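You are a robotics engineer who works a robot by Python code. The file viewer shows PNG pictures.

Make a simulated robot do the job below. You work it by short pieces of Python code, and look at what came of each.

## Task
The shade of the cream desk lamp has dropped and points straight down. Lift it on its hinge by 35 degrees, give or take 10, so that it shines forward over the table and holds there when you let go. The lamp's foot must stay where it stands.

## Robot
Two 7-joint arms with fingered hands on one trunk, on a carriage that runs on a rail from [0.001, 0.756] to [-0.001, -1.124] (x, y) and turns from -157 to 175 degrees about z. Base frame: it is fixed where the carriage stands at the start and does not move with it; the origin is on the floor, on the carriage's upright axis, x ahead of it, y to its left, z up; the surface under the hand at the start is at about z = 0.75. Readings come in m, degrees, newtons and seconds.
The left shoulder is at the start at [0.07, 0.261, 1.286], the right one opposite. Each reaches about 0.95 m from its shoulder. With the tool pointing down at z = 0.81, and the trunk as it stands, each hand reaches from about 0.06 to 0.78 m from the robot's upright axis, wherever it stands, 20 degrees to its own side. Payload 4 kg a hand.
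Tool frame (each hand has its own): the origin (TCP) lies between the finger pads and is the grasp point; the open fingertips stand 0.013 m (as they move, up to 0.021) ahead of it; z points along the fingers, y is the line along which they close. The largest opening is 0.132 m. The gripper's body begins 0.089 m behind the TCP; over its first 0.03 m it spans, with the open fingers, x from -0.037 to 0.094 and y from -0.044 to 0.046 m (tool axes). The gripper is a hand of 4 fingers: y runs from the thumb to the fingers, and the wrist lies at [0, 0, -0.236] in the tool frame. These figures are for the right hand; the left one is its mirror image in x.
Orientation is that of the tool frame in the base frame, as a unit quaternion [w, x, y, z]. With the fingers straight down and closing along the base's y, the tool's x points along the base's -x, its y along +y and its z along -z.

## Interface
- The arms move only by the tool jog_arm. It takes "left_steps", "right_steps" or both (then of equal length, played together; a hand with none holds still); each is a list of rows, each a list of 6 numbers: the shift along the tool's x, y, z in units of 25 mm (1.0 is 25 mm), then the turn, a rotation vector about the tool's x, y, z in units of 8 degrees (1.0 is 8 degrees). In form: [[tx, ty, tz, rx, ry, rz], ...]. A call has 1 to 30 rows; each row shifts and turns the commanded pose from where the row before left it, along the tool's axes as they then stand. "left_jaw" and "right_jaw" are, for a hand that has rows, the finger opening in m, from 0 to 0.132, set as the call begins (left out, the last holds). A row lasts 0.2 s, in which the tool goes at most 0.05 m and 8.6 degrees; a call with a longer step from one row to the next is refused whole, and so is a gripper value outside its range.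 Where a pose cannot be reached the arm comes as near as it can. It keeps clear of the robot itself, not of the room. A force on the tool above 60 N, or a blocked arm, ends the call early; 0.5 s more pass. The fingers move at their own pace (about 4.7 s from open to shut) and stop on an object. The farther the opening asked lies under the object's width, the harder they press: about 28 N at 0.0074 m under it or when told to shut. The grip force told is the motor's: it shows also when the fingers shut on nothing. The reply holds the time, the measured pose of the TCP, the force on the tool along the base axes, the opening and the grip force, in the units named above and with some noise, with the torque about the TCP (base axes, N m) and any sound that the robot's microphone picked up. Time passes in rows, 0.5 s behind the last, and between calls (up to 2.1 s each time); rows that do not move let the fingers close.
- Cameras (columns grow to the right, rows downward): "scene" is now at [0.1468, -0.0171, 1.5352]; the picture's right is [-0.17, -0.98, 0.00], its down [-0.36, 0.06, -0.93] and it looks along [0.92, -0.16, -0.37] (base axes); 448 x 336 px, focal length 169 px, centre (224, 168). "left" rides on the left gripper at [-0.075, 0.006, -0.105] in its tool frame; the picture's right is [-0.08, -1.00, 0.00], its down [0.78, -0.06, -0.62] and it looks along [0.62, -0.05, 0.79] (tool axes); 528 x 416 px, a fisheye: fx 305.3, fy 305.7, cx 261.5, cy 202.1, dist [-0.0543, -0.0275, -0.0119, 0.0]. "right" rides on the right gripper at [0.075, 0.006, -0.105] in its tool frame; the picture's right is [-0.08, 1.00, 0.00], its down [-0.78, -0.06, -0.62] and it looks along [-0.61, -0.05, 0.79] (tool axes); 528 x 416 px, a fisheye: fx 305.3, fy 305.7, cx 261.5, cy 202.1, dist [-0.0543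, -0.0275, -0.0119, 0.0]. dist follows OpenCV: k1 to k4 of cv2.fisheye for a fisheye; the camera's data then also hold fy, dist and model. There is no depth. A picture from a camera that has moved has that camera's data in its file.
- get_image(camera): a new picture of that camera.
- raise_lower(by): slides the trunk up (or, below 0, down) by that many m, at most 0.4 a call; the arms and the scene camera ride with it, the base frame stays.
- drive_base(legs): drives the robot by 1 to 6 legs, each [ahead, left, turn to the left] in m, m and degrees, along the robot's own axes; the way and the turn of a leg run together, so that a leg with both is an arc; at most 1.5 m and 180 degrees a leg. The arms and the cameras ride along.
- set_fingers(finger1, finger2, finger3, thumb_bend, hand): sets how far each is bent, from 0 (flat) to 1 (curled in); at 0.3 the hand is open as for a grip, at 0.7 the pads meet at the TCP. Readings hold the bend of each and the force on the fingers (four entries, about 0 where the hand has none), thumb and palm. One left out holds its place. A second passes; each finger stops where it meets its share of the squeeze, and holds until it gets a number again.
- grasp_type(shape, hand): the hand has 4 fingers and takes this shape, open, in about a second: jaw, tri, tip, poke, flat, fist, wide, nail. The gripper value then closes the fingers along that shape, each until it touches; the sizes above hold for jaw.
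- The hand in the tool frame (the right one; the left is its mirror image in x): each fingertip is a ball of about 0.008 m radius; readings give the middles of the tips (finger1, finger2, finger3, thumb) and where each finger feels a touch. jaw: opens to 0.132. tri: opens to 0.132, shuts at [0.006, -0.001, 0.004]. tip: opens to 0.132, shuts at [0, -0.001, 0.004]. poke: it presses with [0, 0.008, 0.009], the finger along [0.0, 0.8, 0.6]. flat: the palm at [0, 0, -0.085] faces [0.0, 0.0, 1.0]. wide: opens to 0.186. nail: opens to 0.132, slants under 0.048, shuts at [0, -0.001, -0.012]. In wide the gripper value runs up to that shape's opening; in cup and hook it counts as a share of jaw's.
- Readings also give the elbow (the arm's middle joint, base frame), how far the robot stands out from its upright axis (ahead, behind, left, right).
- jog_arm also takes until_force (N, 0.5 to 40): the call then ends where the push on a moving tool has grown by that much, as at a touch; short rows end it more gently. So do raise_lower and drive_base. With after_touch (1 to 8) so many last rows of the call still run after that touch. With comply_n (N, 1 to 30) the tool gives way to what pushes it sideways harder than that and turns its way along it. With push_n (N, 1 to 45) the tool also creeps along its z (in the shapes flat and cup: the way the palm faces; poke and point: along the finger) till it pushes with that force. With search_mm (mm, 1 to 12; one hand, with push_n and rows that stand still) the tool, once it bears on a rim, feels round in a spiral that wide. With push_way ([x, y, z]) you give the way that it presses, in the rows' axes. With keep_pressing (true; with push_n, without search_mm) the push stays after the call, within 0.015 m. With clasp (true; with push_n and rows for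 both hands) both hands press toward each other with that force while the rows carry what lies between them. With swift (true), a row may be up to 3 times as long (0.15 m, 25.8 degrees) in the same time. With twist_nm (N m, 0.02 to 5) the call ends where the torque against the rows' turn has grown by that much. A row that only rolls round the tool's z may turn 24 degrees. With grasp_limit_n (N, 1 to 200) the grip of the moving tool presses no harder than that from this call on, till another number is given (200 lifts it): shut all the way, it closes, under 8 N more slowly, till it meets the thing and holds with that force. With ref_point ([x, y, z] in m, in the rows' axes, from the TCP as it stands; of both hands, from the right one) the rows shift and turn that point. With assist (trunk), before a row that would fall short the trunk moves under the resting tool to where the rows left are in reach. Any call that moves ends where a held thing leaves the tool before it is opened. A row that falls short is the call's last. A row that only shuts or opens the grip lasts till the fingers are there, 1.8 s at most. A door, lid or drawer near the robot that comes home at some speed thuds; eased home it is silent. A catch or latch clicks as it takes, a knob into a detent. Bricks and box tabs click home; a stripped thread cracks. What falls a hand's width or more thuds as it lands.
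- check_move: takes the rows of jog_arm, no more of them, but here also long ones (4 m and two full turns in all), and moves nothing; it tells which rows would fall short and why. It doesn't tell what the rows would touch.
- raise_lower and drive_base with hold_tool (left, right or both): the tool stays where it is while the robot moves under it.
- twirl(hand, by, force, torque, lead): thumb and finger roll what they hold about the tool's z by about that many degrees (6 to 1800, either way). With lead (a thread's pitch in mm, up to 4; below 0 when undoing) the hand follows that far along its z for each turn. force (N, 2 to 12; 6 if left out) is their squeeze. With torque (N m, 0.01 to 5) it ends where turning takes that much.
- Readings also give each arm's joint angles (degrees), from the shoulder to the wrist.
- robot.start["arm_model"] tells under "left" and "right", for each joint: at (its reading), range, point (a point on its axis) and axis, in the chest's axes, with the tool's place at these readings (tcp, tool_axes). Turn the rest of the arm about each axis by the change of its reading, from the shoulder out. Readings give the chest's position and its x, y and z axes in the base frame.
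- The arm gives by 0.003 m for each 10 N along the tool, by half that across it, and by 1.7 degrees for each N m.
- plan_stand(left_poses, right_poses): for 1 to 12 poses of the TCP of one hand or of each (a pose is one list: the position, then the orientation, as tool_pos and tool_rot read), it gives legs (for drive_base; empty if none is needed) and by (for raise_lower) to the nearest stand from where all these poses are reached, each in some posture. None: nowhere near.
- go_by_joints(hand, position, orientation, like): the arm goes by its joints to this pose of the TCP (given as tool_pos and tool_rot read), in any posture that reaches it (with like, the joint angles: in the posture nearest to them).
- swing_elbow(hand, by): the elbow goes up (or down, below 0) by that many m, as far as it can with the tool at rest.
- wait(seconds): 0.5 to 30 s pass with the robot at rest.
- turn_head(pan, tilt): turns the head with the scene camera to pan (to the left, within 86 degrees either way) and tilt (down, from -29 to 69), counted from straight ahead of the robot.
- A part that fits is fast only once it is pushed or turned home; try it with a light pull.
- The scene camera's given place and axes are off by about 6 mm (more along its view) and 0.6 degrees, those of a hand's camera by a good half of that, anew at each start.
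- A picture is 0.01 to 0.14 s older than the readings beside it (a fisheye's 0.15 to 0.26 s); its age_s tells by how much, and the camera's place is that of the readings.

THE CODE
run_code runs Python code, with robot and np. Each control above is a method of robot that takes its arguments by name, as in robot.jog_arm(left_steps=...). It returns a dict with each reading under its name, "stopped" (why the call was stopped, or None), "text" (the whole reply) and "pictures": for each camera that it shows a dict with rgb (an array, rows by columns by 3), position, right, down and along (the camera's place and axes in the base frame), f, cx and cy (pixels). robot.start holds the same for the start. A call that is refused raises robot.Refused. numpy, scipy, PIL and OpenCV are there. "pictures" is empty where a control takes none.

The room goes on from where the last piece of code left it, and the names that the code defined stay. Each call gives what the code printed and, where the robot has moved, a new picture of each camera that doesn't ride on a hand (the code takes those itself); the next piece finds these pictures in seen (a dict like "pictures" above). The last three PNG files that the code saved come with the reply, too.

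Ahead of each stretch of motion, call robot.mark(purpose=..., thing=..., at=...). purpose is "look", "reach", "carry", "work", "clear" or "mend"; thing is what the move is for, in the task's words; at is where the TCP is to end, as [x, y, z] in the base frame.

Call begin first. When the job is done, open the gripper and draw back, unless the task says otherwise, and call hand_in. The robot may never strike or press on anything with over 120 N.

Request:
begin()

```text
The code runs in /workdir/runs/start0.
time: 0.0
left_tool_pos: [0.4873, 0.1967, 1.548]
left_tool_rot: [0.002, 0.001, 1.0, -0.001]
left_wrist_force: [-0.1, -0.6, 0.1]
left_ft_torque: [0.01, -0.01, 0.01]
left_finger_gap: 0.132
left_grip_force: 0.0
left_shape: jaw
left_bend: [0.3, 0.3, 0.3, 0.3]
left_finger forces: [0.0, 0.1, 0.0, 0.0, 0.0, 0.1]
left_fingertips: [[-0.0236, 0.0744, 0.0047], [0.0005, 0.0738, 0.0047], [0.023, 0.0731, 0.0045], [0.0004, -0.0757, 0.0043]]
left_joint angles: [158.8, 13.6, -146.7, 50.9, -25.0, 115.2, -72.8]
left_elbow: [0.2285, 0.3318, 1.618]
right_tool_pos: [0.4706, -0.2011, 1.4885]
right_tool_rot: [0.0, 0.0, 1.0, 0.001]
right_wrist_force: [0.6, 0.0, 0.1]
right_ft_torque: [0.01, -0.02, -0.03]
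right_finger_gap: 0.1321
right_grip_force: 0.1
right_shape: jaw
right_bend: [0.3, 0.3, 0.3, 0.3]
right_finger forces: [0.0, 0.1, 0.1, 0.0, 0.0, 0.0]
right_fingertips: [[0.0222, 0.0738, 0.0053], [-0.0002, 0.0742, 0.0044], [-0.0238, 0.0745, 0.0051], [-0.0009, -0.0749, 0.004]]
right_joint angles: [145.5, 30.1, -95.5, 84.3, 138.2, -115.2, -26.9]
right_elbow: [0.2644, -0.4218, 1.5619]
trunk travel left (down, up): [-0.764, 0.176]
robot x, y, heading: [-0.0012, 0.0008, 0.0]
stands out: [0.586, 0.219, 0.966, 1.334]
chest position: [-0.0004, 0.0003, 1.2868]
chest axes: [[1.0, 0.0, 0.0], [0.0, 1.0, 0.0], [0.0, 0.0, 1.0]]
head pan, tilt: [-10.0, 21.6]
at 0 s; pictures: scene
```

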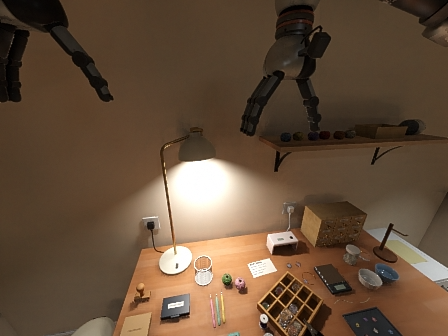

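```python
from PIL import Image
import cv2
print(robot.start.keys())
def save(p,name,scale=1,crop=None):
    im=Image.fromarray(np.asarray(p['rgb']).astype(np.uint8))
    if crop: im=im.crop(crop)
    if scale!=1: im=im.resize((int(im.width*scale),int(im.height*scale)),Image.LANCZOS)
    im.save(name)
def pic(c):
    r=robot.get_image(camera=c)
    return r['pictures'][c]
S0=pic('scene');L0=pic('left');R0=pic('right')
for p in (S0,L0,R0): print({k:v for k,v in p.items() if k!='rgb'})
save(S0,'s0.png',5,(120,110,260,290));save(L0,'l0.png',2);save(R0,'r0.png',2)
print(robot.start['arm_model'])
```

```text
dict_keys(['stopped', 'text', 'time', 'left_tool_pos', 'left_tool_rot', 'left_wrist_force', 'left_ft_torque', 'left_finger_gap', 'left_grip_force', 'left_shape', 'left_bend', 'left_finger forces', 'left_fingertips', 'left_joint angles', 'left_elbow', 'right_tool_pos', 'right_tool_rot', 'right_wrist_force', 'right_ft_torque', 'right_finger_gap', 'right_grip_force', 'right_shape', 'right_bend', 'right_finger forces', 'right_fingertips', 'right_joint angles', 'right_elbow', 'trunk travel left (down, up)', 'robot x, y, heading', 'stands out', 'chest position', 'chest axes', 'head pan, tilt', 'pictures', 'arm_model'])
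{'position': array([ 0.1468, -0.0171,  1.5352]), 'right': array([-0.1744, -0.9847,  0.    ]), 'down': array([-0.3623,  0.0642, -0.9298]), 'along': array([ 0.9156, -0.1622, -0.368 ]), 'f': 169.3, 'cx': 224.0, 'cy': 168.0, 'age_s': 0.027}
{'position': array([0.5618, 0.2049, 1.6556]), 'right': array([ 0.0763, -0.9971,  0.0011]), 'down': array([-0.7877, -0.0596,  0.6131]), 'along': array([-0.6113, -0.0477, -0.79  ]), 'f': 305.3, 'cx': 261.5, 'cy': 202.1, 'fy': 305.7, 'dist': array([-0.0543, -0.0275, -0.0119,  0.    ]), 'model': 'fisheye', 'age_s': 0.193}
{'position': array([ 0.396 , -0.1968,  1.5936]), 'right': array([7.70e-02, 9.97e-01, 1.00e-04]), 'down': array([ 0.7853, -0.0607,  0.6161]), 'along': array([ 0.6143, -0.0473, -0.7877]), 'f': 305.3, 'cx': 261.5, 'cy': 202.1, 'fy': 305.7, 'dist': array([-0.0543, -0.0275, -0.0119,  0.    ]), 'model': 'fisheye', 'age_s': 0.202}
{'left': {'at': [158.76, 13.58, -146.68, 50.9, -25.02, 115.16, -72.84], 'range': [[-66.0, 170.0], [-23.0, 147.0], [-147.0, 147.0], [2.0, 144.0], [-164.0, 164.0], [-115.0, 115.0], [-172.0, 172.0]], 'point': [[0.07, 0.1879, 0.0], [0.07, 0.261, 0.0], [0.1094, 0.2873, 0.1013], [0.2271, 0.3318, 0.3318], [0.3106, 0.3199, 0.4029], [0.4853, 0.1982, 0.4995], [0.4856, 0.1981, 0.4445]], 'axis': [[0.0, -1.0, 0.0], [-0.932, 0.0, 0.3624], [-0.3522, -0.2348, -0.906], [0.4409, 0.8123, -0.3819], [-0.8628, 0.2663, -0.4297], [0.2949, 0.9555, -0.0001], [-0.0048, 0.0016, 1.0]], 'slides': [False, False, False, False, False, False, False], 'tcp': [0.4865, 0.1978, 0.2631], 'tool_axes': [[-1.0, -0.0001, -0.0047], [-0.0001, 1.0, -0.0016], [0.0048, -0.0016, -1.0]]}, 'right': {'at': [145.49, 30.06, -95.55, 84.27, 138.16, -115.16, -26.91], 'range': [[-66.0, 170.0], [-23.0, 147.0], [-147.0, 147.0], [2.0, 144.0], [-164.0, 164.0], [-115.0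, 115.0], [-172.0, 172.0]], 'point': [[0.07, -0.188, 0.0], [0.07, -0.2611, 0.0], [0.1248, -0.317, 0.0797], [0.264, -0.4207, 0.2769], [0.3215, -0.3537, 0.343], [0.4712, -0.2016, 0.4386], [0.4712, -0.2016, 0.3836]], 'axis': [[0.0, -1.0, 0.0], [0.824, 0.0, -0.5665], [0.4903, -0.5009, 0.7132], [-0.7927, 0.0837, 0.6038], [0.4093, 0.8071, 0.4255], [0.8919, -0.4522, -0.0002], [-0.0001, 0.0004, -1.0]], 'slides': [False, False, False, False, False, False, False], 'tcp': [0.4712, -0.2015, 0.2022], 'tool_axes': [[-1.0, -0.0006, 0.0001], [-0.0006, 1.0, 0.0004], [-0.0001, 0.0004, -1.0]]}}
at 0 s; pictures: s0.png, l0.png, r0.png
```

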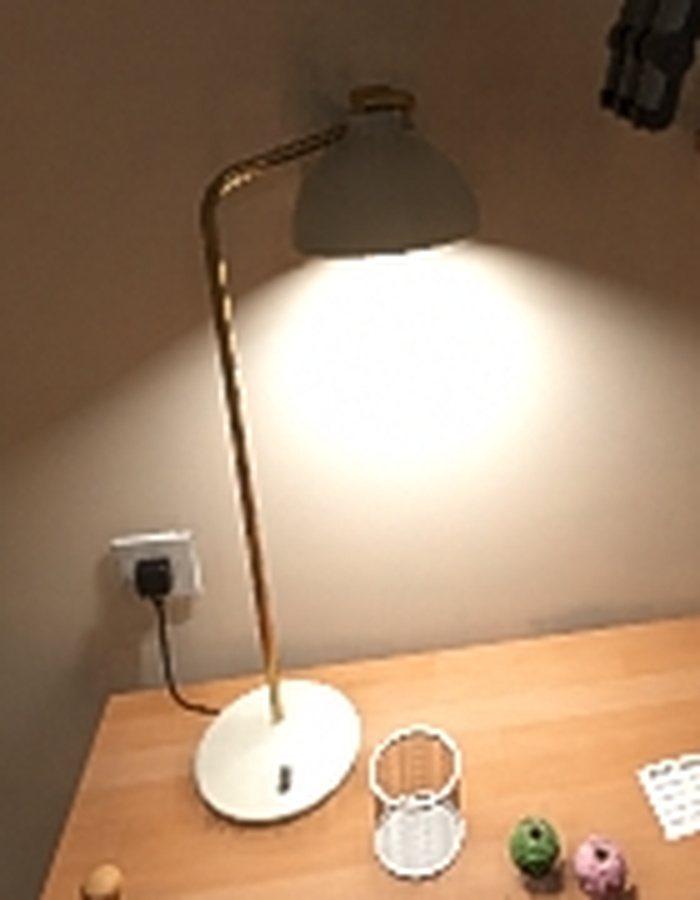

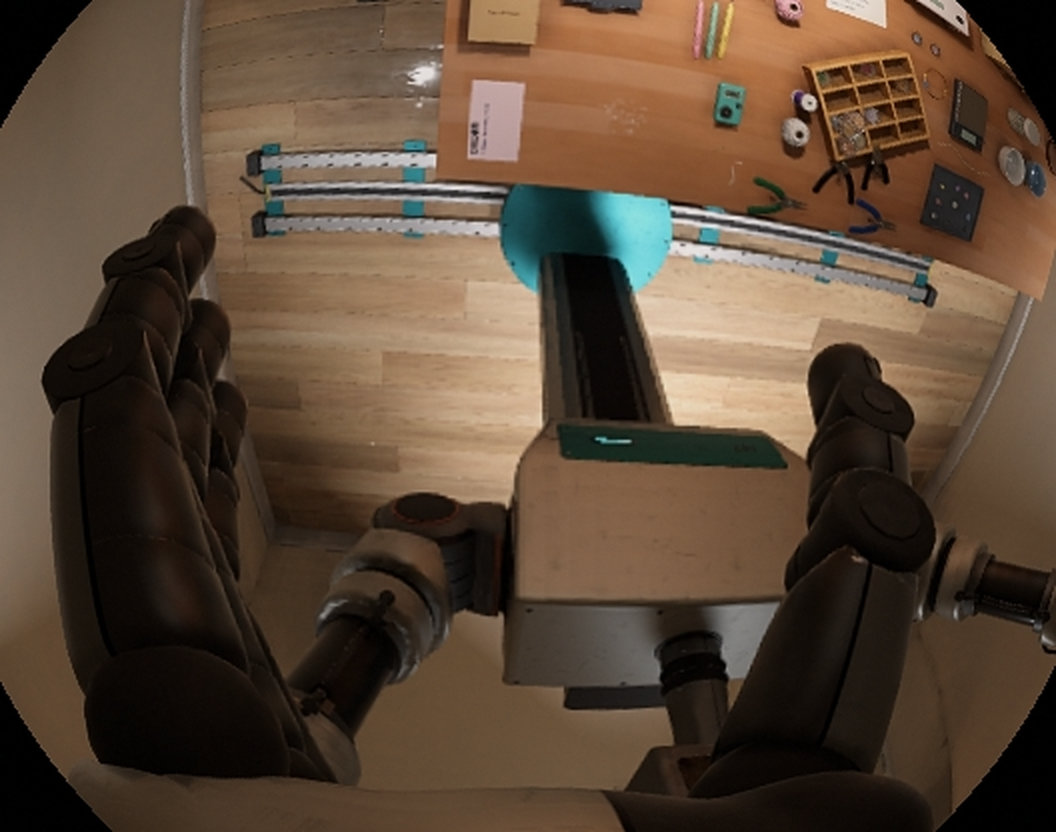

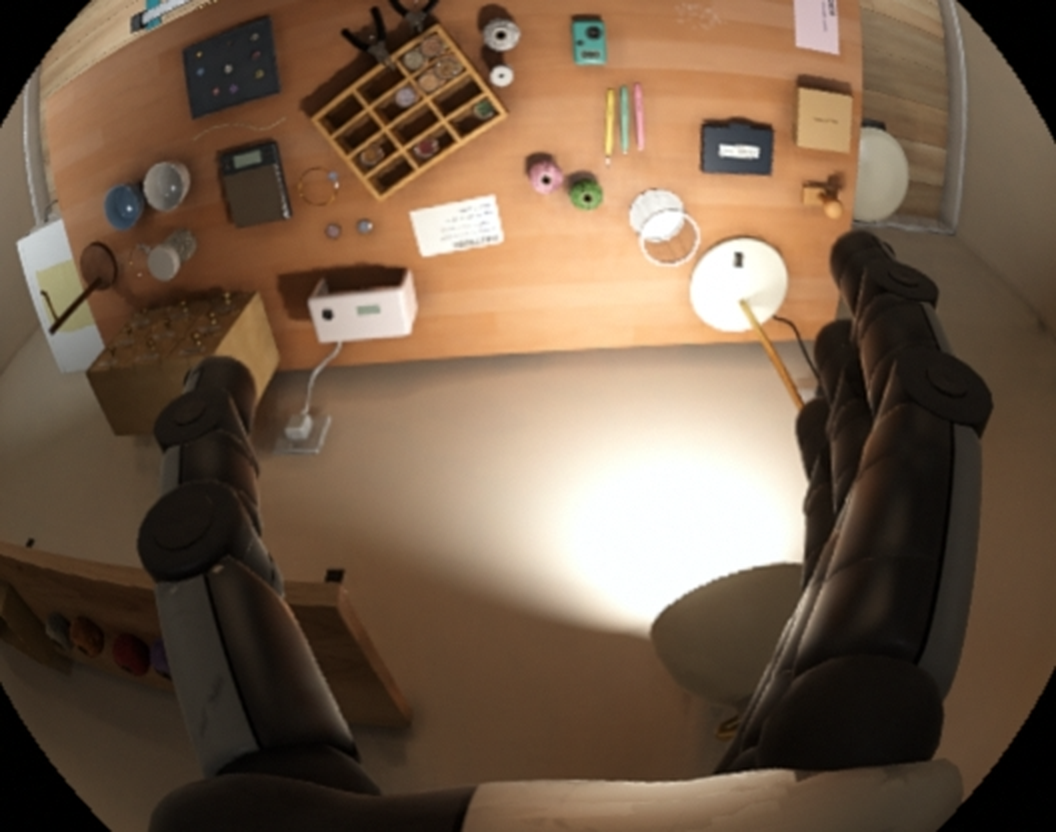

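```python
np.set_printoptions(precision=4,suppress=True)
from scipy.spatial.transform import Rotation as Rot
def ray(p,u,v):
    if p.get('model')=='fisheye':
        K=np.array([[p['f'],0,p['cx']],[0,p['fy'],p['cy']],[0,0,1.]])
        xd=(u-p['cx'])/p['f'];yd=(v-p['cy'])/p['fy'];td=np.hypot(xd,yd);t=td;k=p['dist']
        for i in range(30):
            f=t*(1+k[0]*t**2+k[1]*t**4+k[2]*t**6+k[3]*t**8)-td
            d=1+3*k[0]*t**2+5*k[1]*t**4+7*k[2]*t**6+9*k[3]*t**8
            t-=f/d
        c=np.array([xd/td*np.sin(t),yd/td*np.sin(t),np.cos(t)])
    else:
        c=np.array([(u-p['cx'])/p['f'],(v-p['cy'])/p['f'],1])
    d=c[0]*p['right']+c[1]*p['down']+c[2]*p['along']
    return np.array(p['position']),d/np.linalg.norm(d)
def proj(p,X):
    X=np.atleast_2d(X)-p['position']
    x=X@p['right'];y=X@p['down'];z=X@p['along']
    if p.get('model')=='fisheye':
        r=np.hypot(x,y);t=np.arctan2(r,z);k=p['dist']
        td=t*(1+k[0]*t**2+k[1]*t**4+k[2]*t**6+k[3]*t**8)
        return np.stack([p['cx']+p['f']*td*x/r,p['cy']+p['fy']*td*y/r],1)
    return np.stack([p['cx']+p['f']*x/z,p['cy']+p['f']*y/z],1)
def onz(p,u,v,z):
    o,d=ray(p,u,v);return o+d*(z-o[2])/d[2]
def tri(*obs):
    A=np.zeros((3,3));b=np.zeros(3);rs=[]
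    for p,u,v in obs:
        o,d=ray(p,u,v);M=np.eye(3)-np.outer(d,d);A+=M;b+=M@o;rs.append((o,M))
    X=np.linalg.solve(A,b);return X,[round(float(np.linalg.norm(M@(X-o))),4) for o,M in rs]
sc=lambda u,v:(S0,120+u/5,110+v/5)
rc=lambda u,v:(R0,u/2,v/2)
print('stem base',tri(sc(277,720),rc(744,303)))
print('switch',tri(sc(285,778),rc(738,260)))
print('cap',tri(sc(383,98),rc(735,722)))
print('green',tri(sc(535,830),rc(586,195)))
print('desk back',onz(*sc(110,695),.75),onz(*sc(700,617),.75),onz(*rc(300,369),.75),onz(*rc(700,344),.75))
print('foot',[onz(*rc(u,v),.77) for u,v in [(690,285),(788,280),(740,238),(738,331)]])
def avg(c,n=8):
    ps=[pic(c) for i in range(n)]
    p=dict(ps[-1]);p['rgb']=np.mean([np.asarray(q['rgb'],float) for q in ps],0)
    for k in('position','right','down','along'):p[k]=np.mean([q[k] for q in ps],0)
    return p
def saveg(p,name,scale,crop=None,g=0.6):
    q=dict(p);q['rgb']=255*(np.asarray(p['rgb'],float)/255)**g;save(q,name,scale,crop)
S0=avg('scene');R0=avg('right')
saveg(S0,'s0.png',12,(150,115,230,175));saveg(R0,'r0.png',6,(300,250,440,400));saveg(S0,'sfull.png',3,None,.8)
```

```text
stem base (array([0.8601, 0.1231, 0.7691]), [0.0008, 0.0008])
switch (array([0.7839, 0.1067, 0.7709]), [0.0017, 0.0017])
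cap (array([ 0.94  , -0.0348,  1.4071]), [0.0078, 0.0078])
green (array([ 0.6665, -0.1273,  0.7976]), [0.0048, 0.0048])
desk back [0.9454 0.3166 0.75  ] [ 0.9443 -0.3916  0.75  ] [ 0.9447 -0.635   0.75  ] [0.9486 0.0601 0.75  ]
foot [array([0.8253, 0.0291, 0.77  ]), array([0.8188, 0.1979, 0.77  ]), array([0.7457, 0.1057, 0.77  ]), array([0.913, 0.119, 0.77 ])]
at 0 s; pictures: s0.png, r0.png, sfull.png
```

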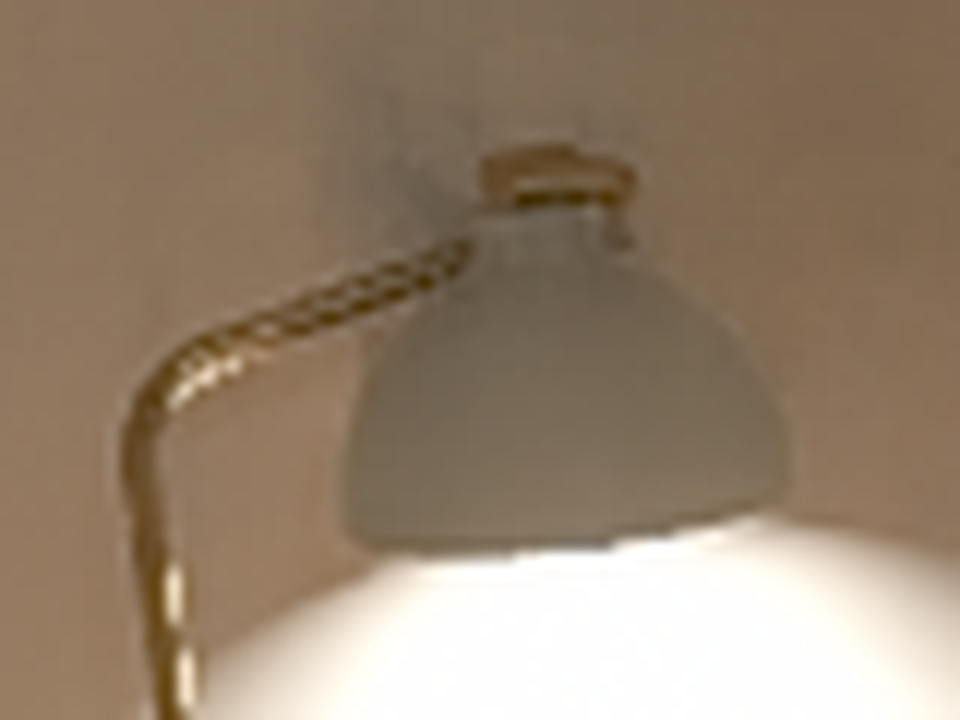

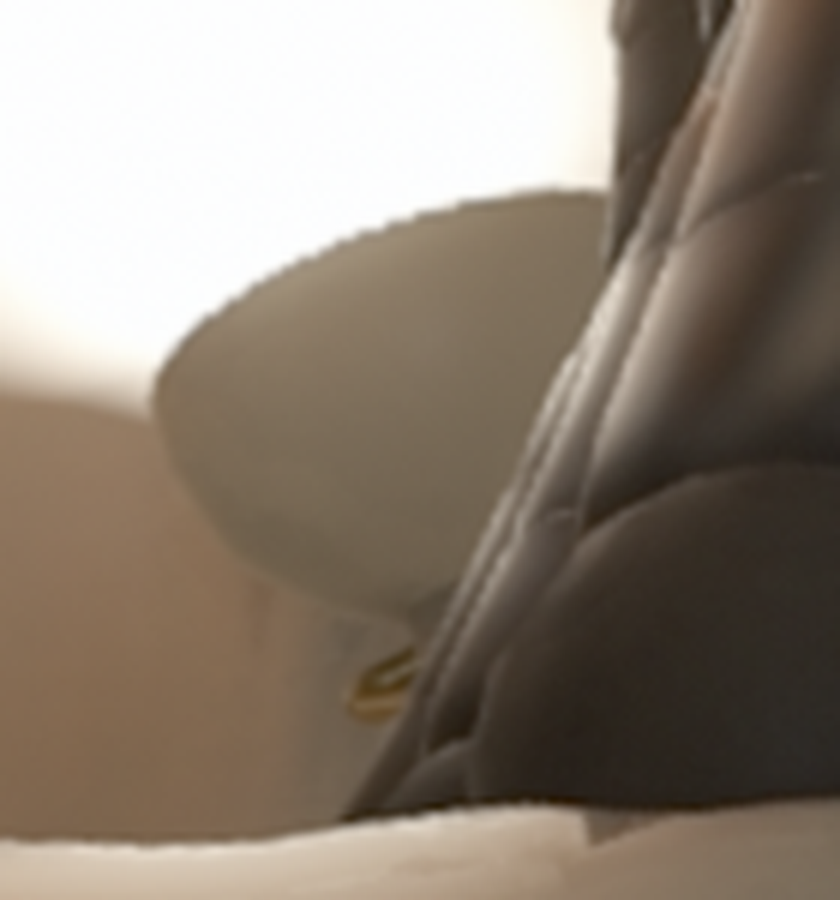

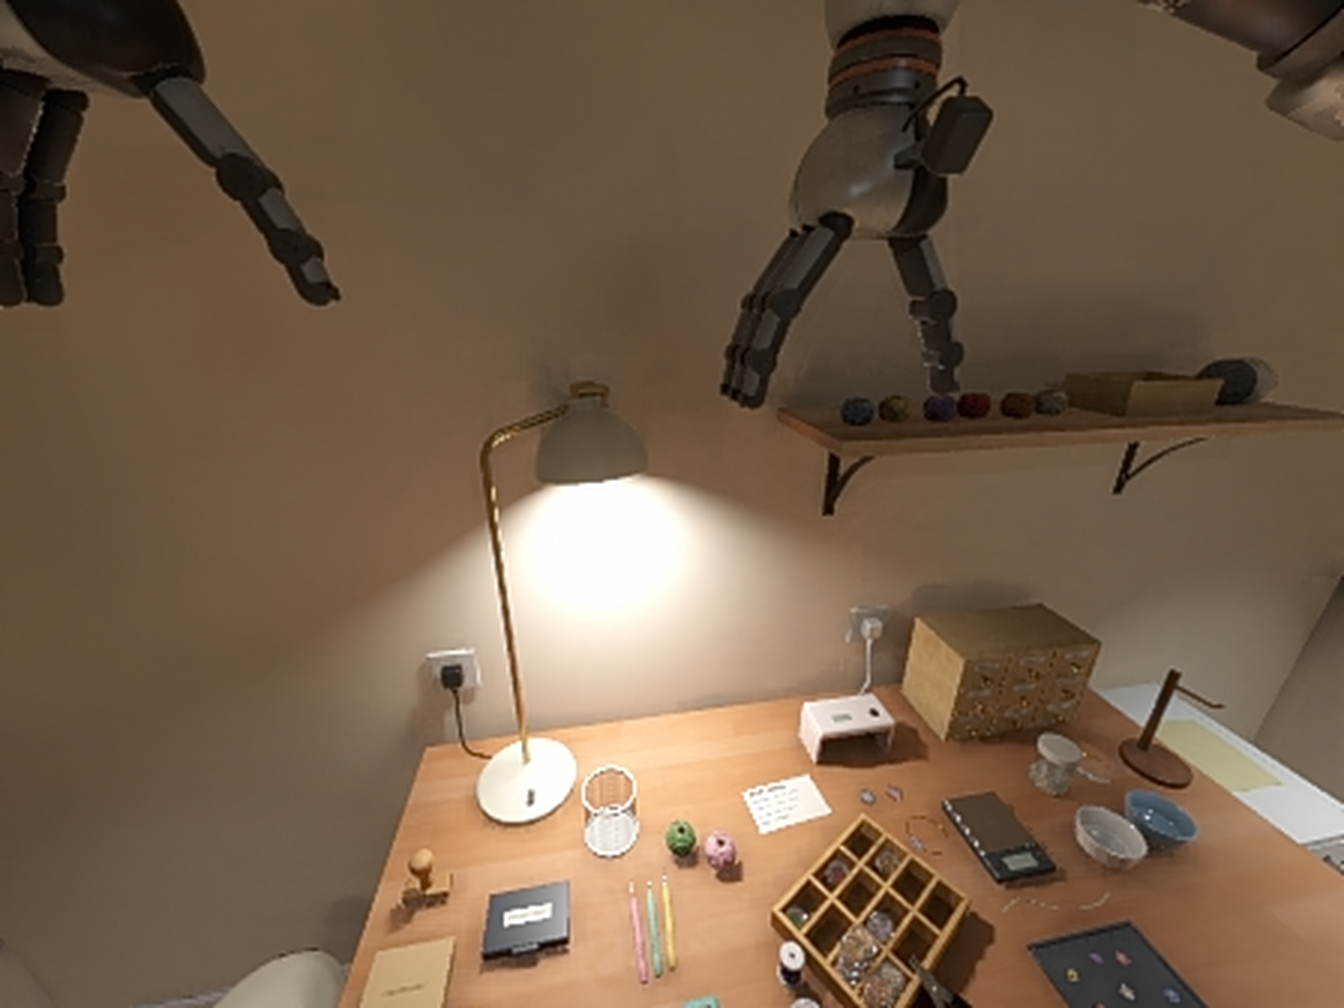

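```python
from scipy.optimize import least_squares
s12=lambda u,v:(150+u/12-.5,115+v/12-.5)
r6=lambda u,v:(300+u/6-.5,250+v/6-.5)
sp=np.array([s12(*q) for q in [(345,530),(400,556),(500,558),(600,547),(700,526),(770,505),(790,485)]])
rp=np.array([r6(*q) for q in [(152,400),(185,345),(240,302),(320,255),(400,222),(480,200),(560,190),(605,191)]])
th=np.linspace(0,2*np.pi,1440)
def circ(c,r): return np.stack([c[0]+r*np.cos(th),c[1]+r*np.sin(th),c[2]+0*th],1)
def res(x):
    C=circ(x[:3],x[3]);out=[]
    for p,pts in((S0,sp),(R0,rp)):
        P=proj(p,C)
        out+= [np.min(np.linalg.norm(P-q,axis=1)) for q in pts]
    return out
for x0 in (.7,.8,.9):
    f=least_squares(res,[x0,-.03,1.33,.075],diff_step=1e-3);print(f.x,np.round(f.fun,1))
# stem
for uv in [(135,450),(150,560),(170,700)]:
    o,d=ray(S0,*s12(*uv));print(o+d*(0.86-o[0])/d[0])
print(tri((S0,*s12(635,182)),(R0,*r6(348,702))))
for uv in [(550,175),(540,240),(470,250),(620,235)]:
    o,d=ray(S0,*s12(*uv));print(o+d*(f.x[0]-o[0])/d[0])
```

```text
[-0.0775 -0.1166  1.3261  0.8711] [1.5 1.2 2.2 2.1 1.1 0.4 1.9 3.3 5.1 7.4 1.3 2.2 3.4 2.3 0.7]
[ 0.8973 -0.0202  1.3126  0.0979] [0.4 0.7 0.3 0.3 0.7 0.5 1.1 0.1 0.4 0.1 0.1 0.1 0.2 0.  0.2]
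[ 0.8961 -0.0216  1.3118  0.0955] [0.2 0.8 0.2 0.4 0.8 0.6 1.1 0.4 0.4 0.2 0.2 0.1 0.1 0.1 0.1]
[0.86   0.1232 1.3384]
[0.86   0.1234 1.2981]
[0.86   0.1234 1.2443]
(array([ 0.9415, -0.0584,  1.4102]), [0.0026, 0.0026])
[ 0.8961 -0.0245  1.4228]
[ 0.8961 -0.0195  1.3997]
[0.8961 0.0056 1.3969]
[ 0.8961 -0.0484  1.4006]
at 0 s; pictures: none, as the robot has not moved
```

```python
print('socket',tri((S0,868/3,624/3),rc(302,432)))
print('shelf corners',tri((S0,838/3,441/3),rc(343,590)),tri((S0,778/3,409/3),rc(408,722)))
def q2R(q): return Rot.from_quat([q[1],q[2],q[3],q[0]])
def R2q(R): q=R.as_quat();return [q[3],q[0],q[1],q[2]]
def frame(z,y):
    z=np.array(z,float);z/=np.linalg.norm(z);y=np.array(y,float);y-=z*(y@z);y/=np.linalg.norm(y)
    return Rot.from_matrix(np.stack([np.cross(y,z),y,z],1))
def dirv(h,e=0): h,e=np.radians([h,e]);return np.array([np.cos(h)*np.cos(e),np.sin(h)*np.cos(e),np.sin(e)])
def pose(r,h): return np.array(r[h+'_tool_pos']),q2R(r[h+'_tool_rot'])
def interp(a,b,n,ease=True):
    out=[];rv=(a[1].inv()*b[1]).as_rotvec()
    for i in range(1,n+1):
        s=i/n
        if ease: s=0.5*s+0.5*(3*s*s-2*s**3)
        out.append((a[0]+(b[0]-a[0])*s,a[1]*Rot.from_rotvec(rv*s)))
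    return out
def rows(a,ps):
    out=[]
    for b in ps:
        out.append([*(a[1].inv().apply(b[0]-a[0])/.025),*(np.degrees((a[1].inv()*b[1]).as_rotvec())/8)]);a=b
    return [[float(v) for v in r] for r in out]
last=robot.start
Lp,Rp=pose(last,'left'),pose(last,'right')
R1=(np.array([0.66,-0.11,1.33]),frame(dirv(10,0),[0,0,-1]))
L1=(np.array([0.66,0.17,1.40]),frame(dirv(-13,0),[0,1,0]))
rr=rows(Rp,interp(Rp,R1,19));lr=rows(Lp,interp(Lp,L1,19))
print(robot.check_move(left_steps=lr,right_steps=rr)['text'])
R2=(np.array([0.82,-0.04,1.29]),frame(dirv(14,0),[0,0,-1]))
L2=(np.array([0.86,0.123,1.15]),frame(dirv(-13,0),[0,1,0]))
print(robot.check_move(left_steps=rows(Lp,interp(Lp,L1,19)+interp(L1,L2,10)),right_steps=rows(Rp,interp(Rp,R1,19)+interp(R1,R2,10))))
```

```text
socket (array([ 0.9646, -0.5865,  0.9035]), [0.0035, 0.0035])
shelf corners (array([ 0.7206, -0.3369,  1.3726]), [0.0066, 0.0066]) (array([ 0.9968, -0.3616,  1.3587]), [0.004, 0.004])
every row is in reach
left fingertips at the last pose, as now bent (base frame): [[0.681, 0.242, 1.424], [0.681, 0.242, 1.401], [0.681, 0.242, 1.378], [0.646, 0.096, 1.401]]
right fingertips at the last pose, as now bent (base frame): [[0.67, -0.132, 1.256], [0.666, -0.11, 1.256], [0.662, -0.087, 1.256], [0.665, -0.11, 1.405]]
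{'stopped': None, 'text': 'every row is in reach\nleft fingertips at the last pose, as now bent (base frame): [[0.881, 0.196, 1.175], [0.881, 0.196, 1.152], [0.881, 0.196, 1.129], [0.846, 0.05, 1.152]]\nright fingertips at the last pose, as now bent (base frame): [[0.831, -0.062, 1.216], [0.825, -0.039, 1.216], [0.82, -0.017, 1.216], [0.824, -0.039, 1.365]]', 'every row is in reach': '', 'left fingertips at the last pose, as now bent (base frame)': [[0.881, 0.196, 1.175], [0.881, 0.196, 1.152], [0.881, 0.196, 1.129], [0.846, 0.05, 1.152]], 'right fingertips at the last pose, as now bent (base frame)': [[0.831, -0.062, 1.216], [0.825, -0.039, 1.216], [0.82, -0.017, 1.216], [0.824, -0.039, 1.365]], 'pictures': {}}
at 0 s; pictures: scene
```

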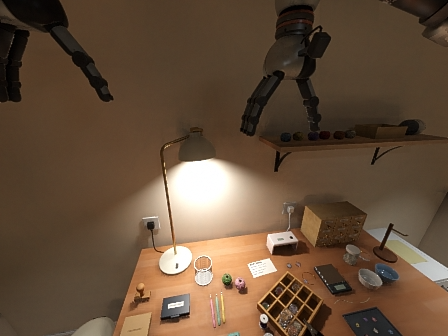

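```python
robot.mark(purpose='reach',thing='cream desk lamp (right hand to the shade, left hand to the stem)',at=R1[0].tolist())
last=robot.jog_arm(left_steps=lr,right_steps=rr,left_jaw=0.08)
print(last['text'])
La=avg('left');Ra=avg('right');Sa=avg('scene')
saveg(La,'l1.png',2,None,.8);saveg(Ra,'r1.png',2,None,.8)
```

```text
time: 4.3
left_tool_pos: [0.6611, 0.1725, 1.4007]
left_tool_rot: [0.703, 0.079, 0.702, -0.078]
left_wrist_force: [-0.3, 0.2, 0.4]
left_ft_torque: [0.0, 0.02, 0.01]
left_finger_gap: 0.0797
left_grip_force: 0.1
left_shape: jaw
left_bend: [0.46, 0.46, 0.46, 0.47]
left_finger forces: [0.1, 0.0, 0.0, 0.0, 0.0, 0.0]
left_fingertips: [[-0.0233, 0.0479, 0.0054], [-0.0001, 0.0481, 0.0058], [0.0228, 0.0483, 0.0062], [0.0002, -0.0489, 0.0029]]
left_joint angles: [136.0, 46.1, -113.7, 120.9, -151.7, 54.1, 6.3]
left_elbow: [0.2726, 0.5094, 1.478]
right_tool_pos: [0.6613, -0.1093, 1.329]
right_tool_rot: [-0.54, 0.542, -0.455, 0.455]
right_wrist_force: [-0.1, 0.1, -0.2]
right_ft_torque: [-0.02, 0.01, -0.03]
right_finger_gap: 0.1321
right_grip_force: 0.0
right_shape: jaw
right_bend: [0.3, 0.3, 0.3, 0.3]
right_finger forces: [0.1, 0.0, 0.0, 0.1, 0.0, 0.0]
right_fingertips: [[0.0222, 0.0738, 0.0053], [-0.0002, 0.0742, 0.0044], [-0.0238, 0.0745, 0.0051], [-0.0009, -0.0749, 0.004]]
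right_joint angles: [118.5, 37.4, -125.9, 126.9, -0.3, -72.6, -61.7]
right_elbow: [0.3509, -0.4677, 1.4182]
left joints allow a turn about the tool's z of: [220.0, -270.0]
right joints allow a turn about the tool's z of: [330.0, -130.0]
trunk travel left (down, up): [-0.764, 0.176]
robot x, y, heading: [-0.0012, 0.0008, 0.0]
stands out: [0.688, 0.219, 0.966, 1.334]
chest position: [-0.0001, 0.0003, 1.2863]
chest axes: [[1.0, 0.0, -0.0003], [0.0, 1.0, 0.0], [0.0003, 0.0, 1.0]]
head pan, tilt: [-10.0, 21.6]
at 4 s; pictures: scene, l1.png, r1.png
```

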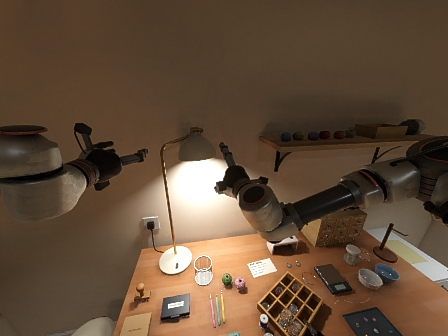

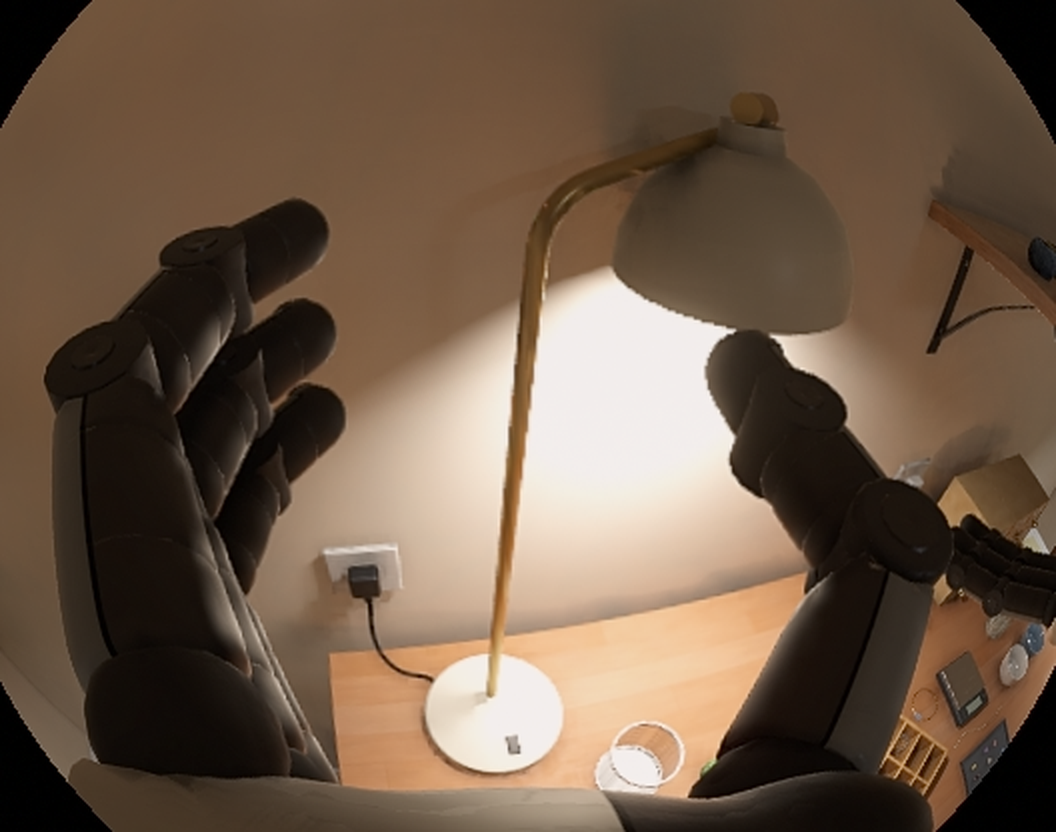

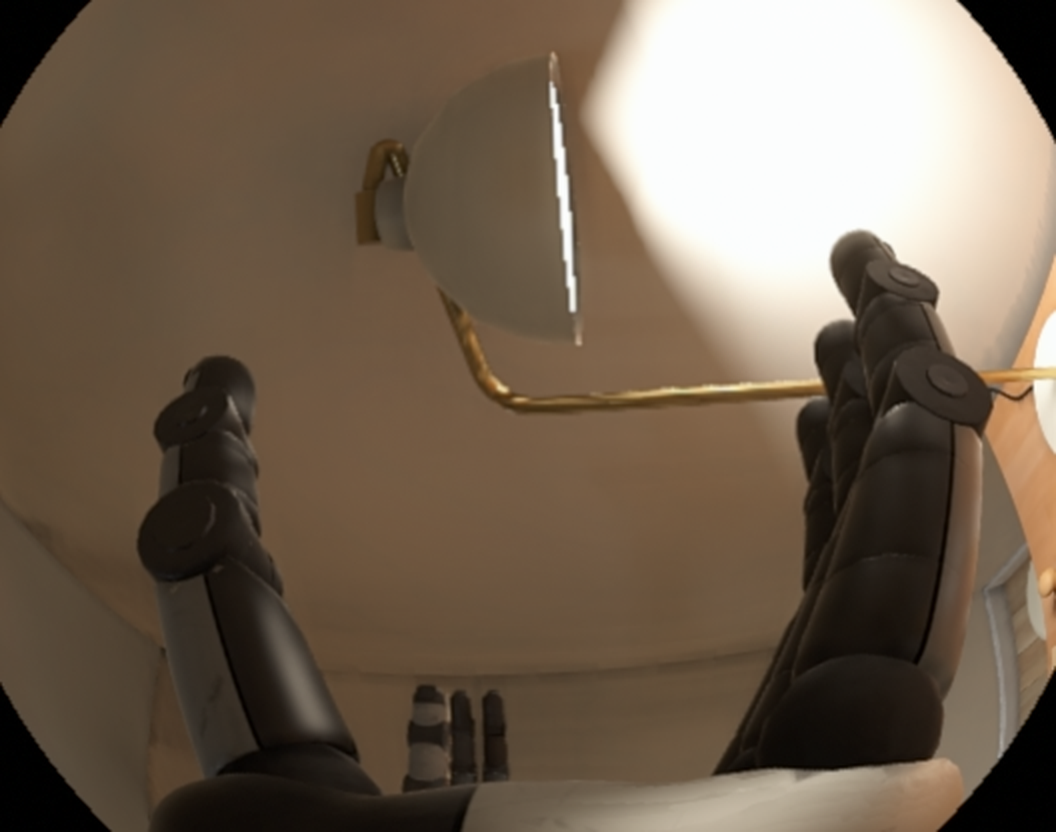

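```python
saveg(La,'l1.png',6,(255,30,435,180),.6)
saveg(Ra,'r1.png',6,(165,15,305,215),.6)
saveg(La,'l2.png',16,(345,35,410,90),.5)
```

```text
at 4 s; pictures: l1.png, r1.png, l2.png
```

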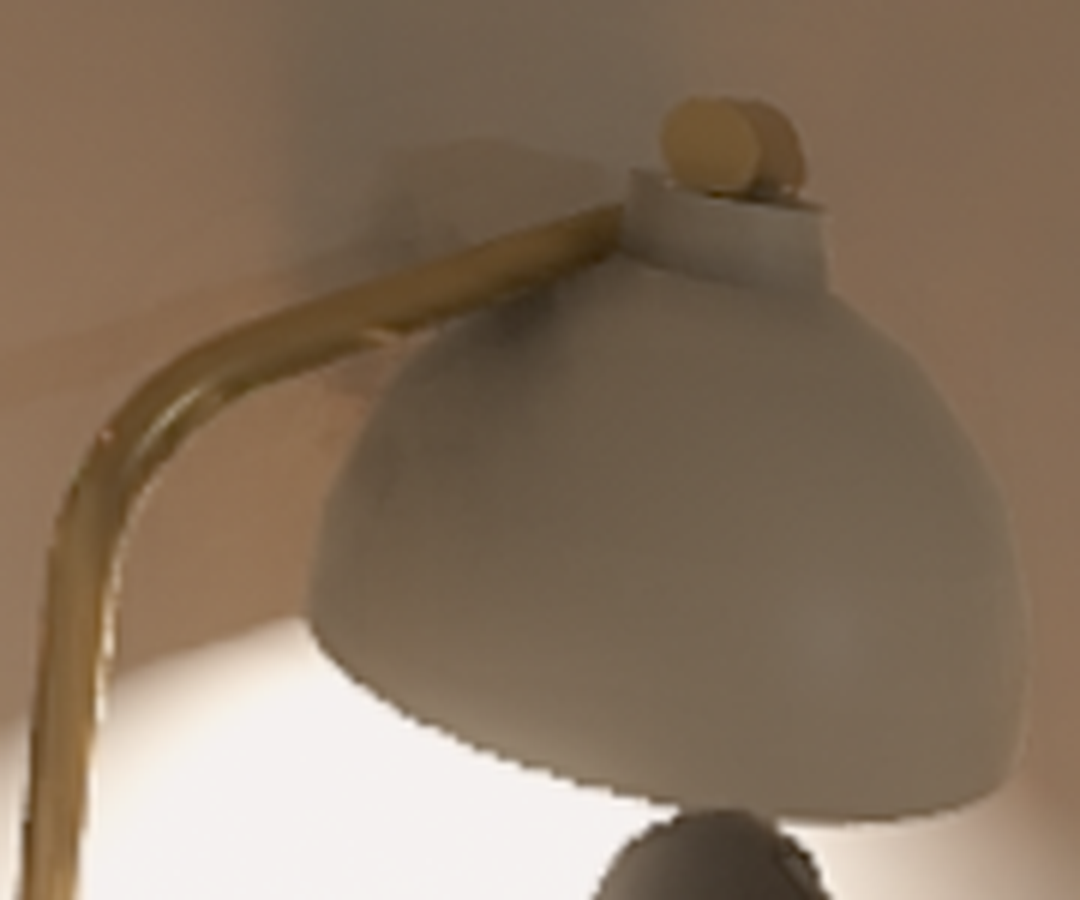

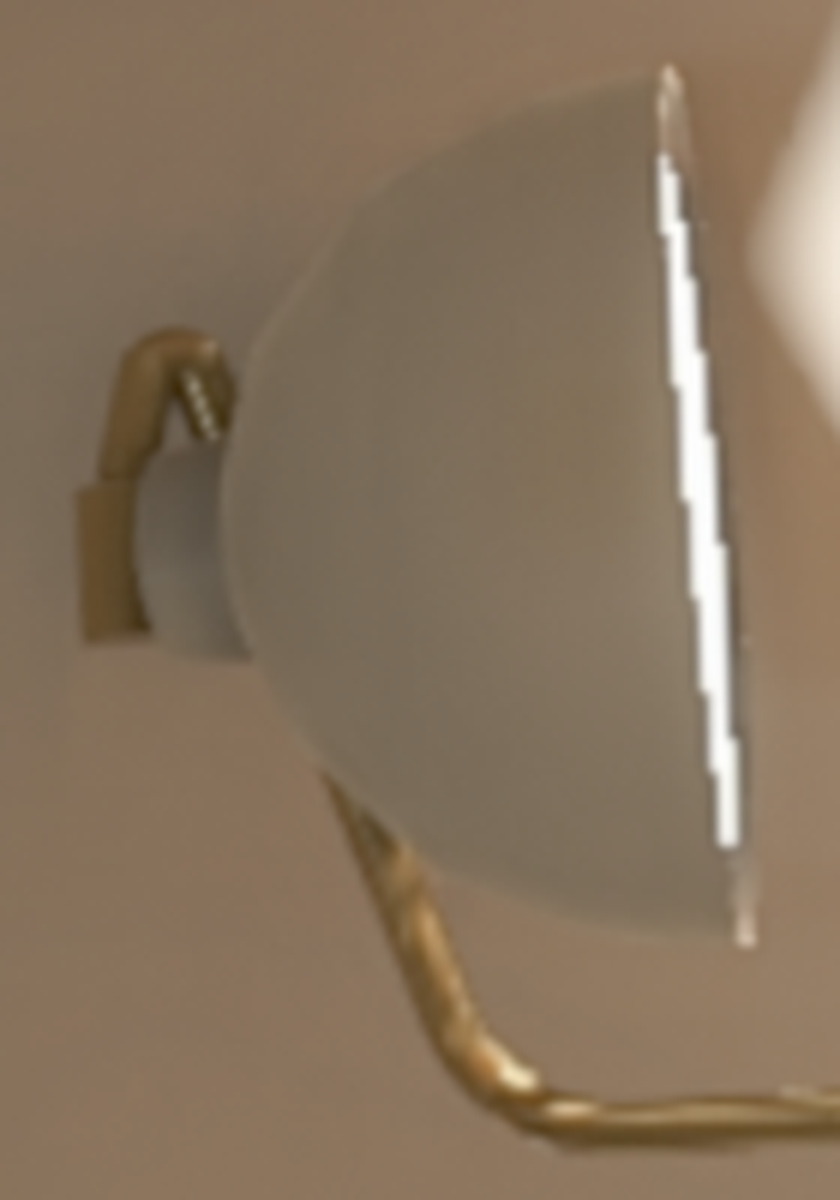

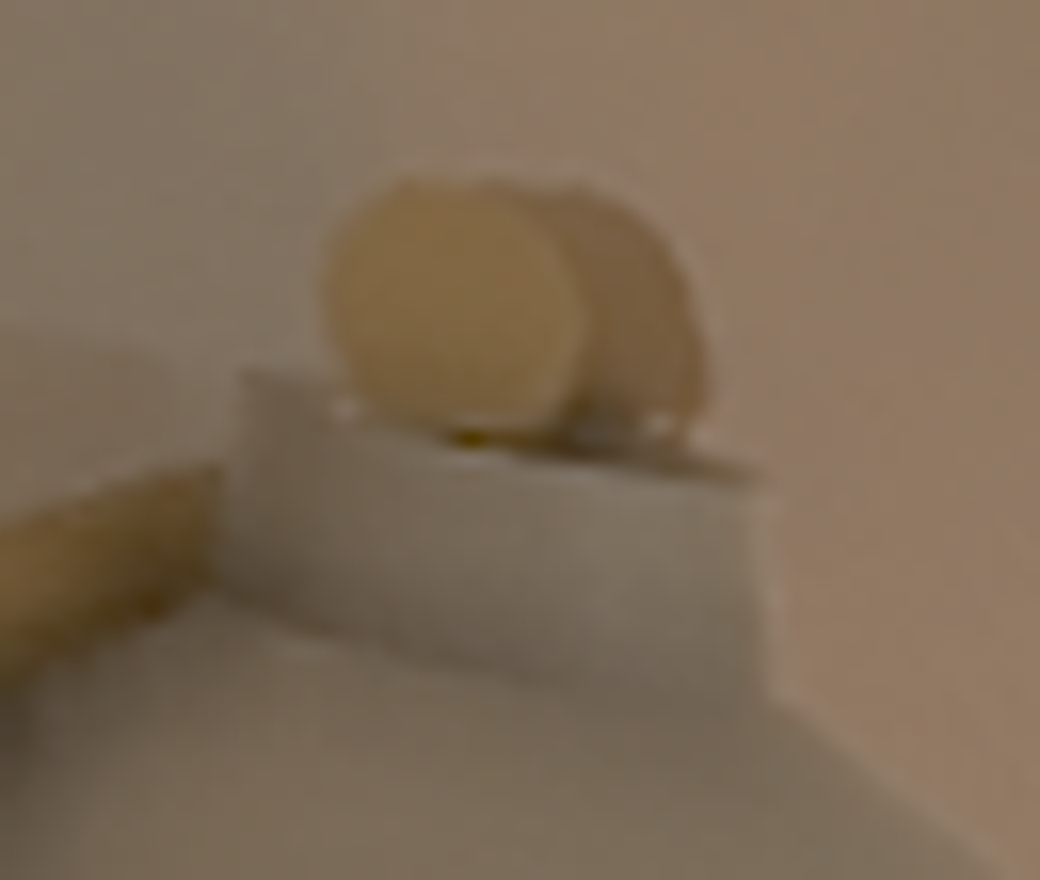

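```python
def cv(x0,y0,s): return lambda u,v:(x0+u/s-.5,y0+v/s-.5)
l6=cv(255,30,6);r6=cv(165,15,6);l16=cv(345,35,16)
A_,e=tri((La,*l16(455,310)),(Ra,*r6(125,640)));B_,e2=tri((La,*l16(578,320)),(Ra,*r6(118,485)))
print(A_,e,B_,e2,np.degrees(np.arctan2(*(A_-B_)[[1,0]])))
lp=np.array([l6(*q) for q in [(312,632),(345,672),(400,708),(480,748),(560,778),(660,805),(800,824),(880,822),(950,811),(1000,790)]])
rpa=np.array([r6(*q) for q in [(668,66),(657,120),(660,220),(672,380),(690,560),(708,730),(722,845),(745,946),(757,860),(748,650),(722,380),(695,160)]])
def circ3(c,n,r):
    n=n/np.linalg.norm(n);a=np.cross(n,[0,1,0.01]);a/=np.linalg.norm(a);b=np.cross(n,a)
    return c+r*(np.outer(np.cos(th),a)+np.outer(np.sin(th),b))
def dcurve(P,q):
    a=P[:-1];d=P[1:]-a;t=np.clip(((q-a)*d).sum(1)/((d*d).sum(1)+1e-12),0,1)
    return np.min(np.linalg.norm(a+d*t[:,None]-q,axis=1))
def fitrim(obs,x0):
    def res(x):
        C=circ3(x[:3],np.array([x[4],x[5],-1]),x[3]);out=[]
        for p,pts in obs:
            P=proj(p,C);out+=[dcurve(P,q) for q in pts]
        return out
    return least_squares(res,x0,x_scale=[.01,.01,.01,.01,.1,.1])
for obs in ([(La,lp),(Ra,rpa)],[(La,lp),(Ra,rpa),(S0,sp),(R0,rp)]):
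    f=fitrim(obs,[.89,-.02,1.32,.09,0.001,0.001]);print(f.x,np.round(f.fun,1))
rim0=f.x
# stem rays
for p,pts in ((La,[l6(80,600),l6(52,880),(256,250),(246.5,340)]),(Ra,[r6(640,1122),r6(820,1115),(400,194),(510,187)])):
    for q in pts:
        o,d=ray(p,*q);print(o+d*(0.86-o[0])/d[0], d[1]/d[0])
print('bend',tri((La,*l6(150,425)),(Ra,*r6(500,1085))))
```

```text
[ 0.8817 -0.0144  1.4312] [0.0045, 0.0045] [ 0.9016 -0.0404  1.4305] [0.0041, 0.0041] 127.40040884300991
[ 0.8853 -0.0362  1.3079  0.0838 -0.095  -0.0411] [0.3 2.  2.9 2.7 2.4 2.  1.7 1.7 0.9 1.6 0.1 0.9 0.5 0.4 1.4 2.  2.  6.8
 3.5 1.9 0.1 0.3]
[ 0.8831 -0.0349  1.3085  0.0835 -0.093  -0.038 ] [0.3 2.2 3.1 3.1 2.8 2.5 2.3 2.4 1.6 1.  0.7 0.9 0.4 0.5 1.7 2.4 2.1 5.4
 3.8 2.4 0.6 0.1 2.4 1.8 1.1 0.5 0.1 0.4 1.3 0.2 0.8 0.7 0.4 1.2 1.8 2.5
 3.3]
[0.86   0.1142 1.3365] -0.28396642360881974
[0.86   0.1144 1.2739] -0.2830691588156995
[0.86   0.1147 1.143 ] -0.2821279287636188
[0.86   0.1173 0.8327] -0.27342454434800934
[0.86   0.1173 1.3308] 1.1005331346503624
[0.86   0.1188 1.2884] 1.1057509851363458
[0.86   0.1186 1.1356] 1.1051824376881794
[0.86   0.1188 0.8612] 1.1057200083954928
bend (array([0.8642, 0.104 , 1.3661]), [0.004, 0.004])
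at 4 s; pictures: none, as the robot has not moved
```

```python
from PIL import ImageDraw
def tips(r,h):
    p,R=pose(r,h);return p+R.apply(np.array(r[h+'_fingertips']))
def over(p,name,scale,crop,curves=(),balls=(),g=.55):
    a=255*(np.asarray(p['rgb'],float)/255)**g
    im=Image.fromarray(a.astype(np.uint8))
    if crop is None: crop=(0,0,im.width,im.height)
    im=im.crop(crop);im=im.resize((int(im.width*scale),int(im.height*scale)),Image.LANCZOS);d=ImageDraw.Draw(im)
    T=lambda P:[((u+.5-crop[0])*scale,(v+.5-crop[1])*scale) for u,v in P]
    cs=list(curves)
    for c,r in balls: cs.append(circ3(c,c-p['position'],r)[::20])
    for C in cs: d.line(T(proj(p,C)),fill=(0,255,0),width=1)
    im.save(name)
stA=last
bl=[(t,.008) for h in('left','right') for t in tips(stA,h)]
over(La,'l1.png',2.5,None,balls=bl);over(Ra,'r1.png',2.5,None,balls=bl);over(Sa,'s1.png',7,(100,110,260,220),balls=bl)
for p in (La,Ra,Sa): print({k:v for k,v in p.items() if k in('position','along')})
```

```text
{'position': array([0.5598, 0.1994, 1.4765]), 'along': array([ 0.7589, -0.2175, -0.6139])}
{'position': array([ 0.5715, -0.2002,  1.3242]), 'along': array([0.6718, 0.7393, 0.047 ])}
{'position': array([ 0.1472, -0.0171,  1.5346]), 'along': array([ 0.9155, -0.1622, -0.3682])}
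at 4 s; pictures: l1.png, r1.png, s1.png
```

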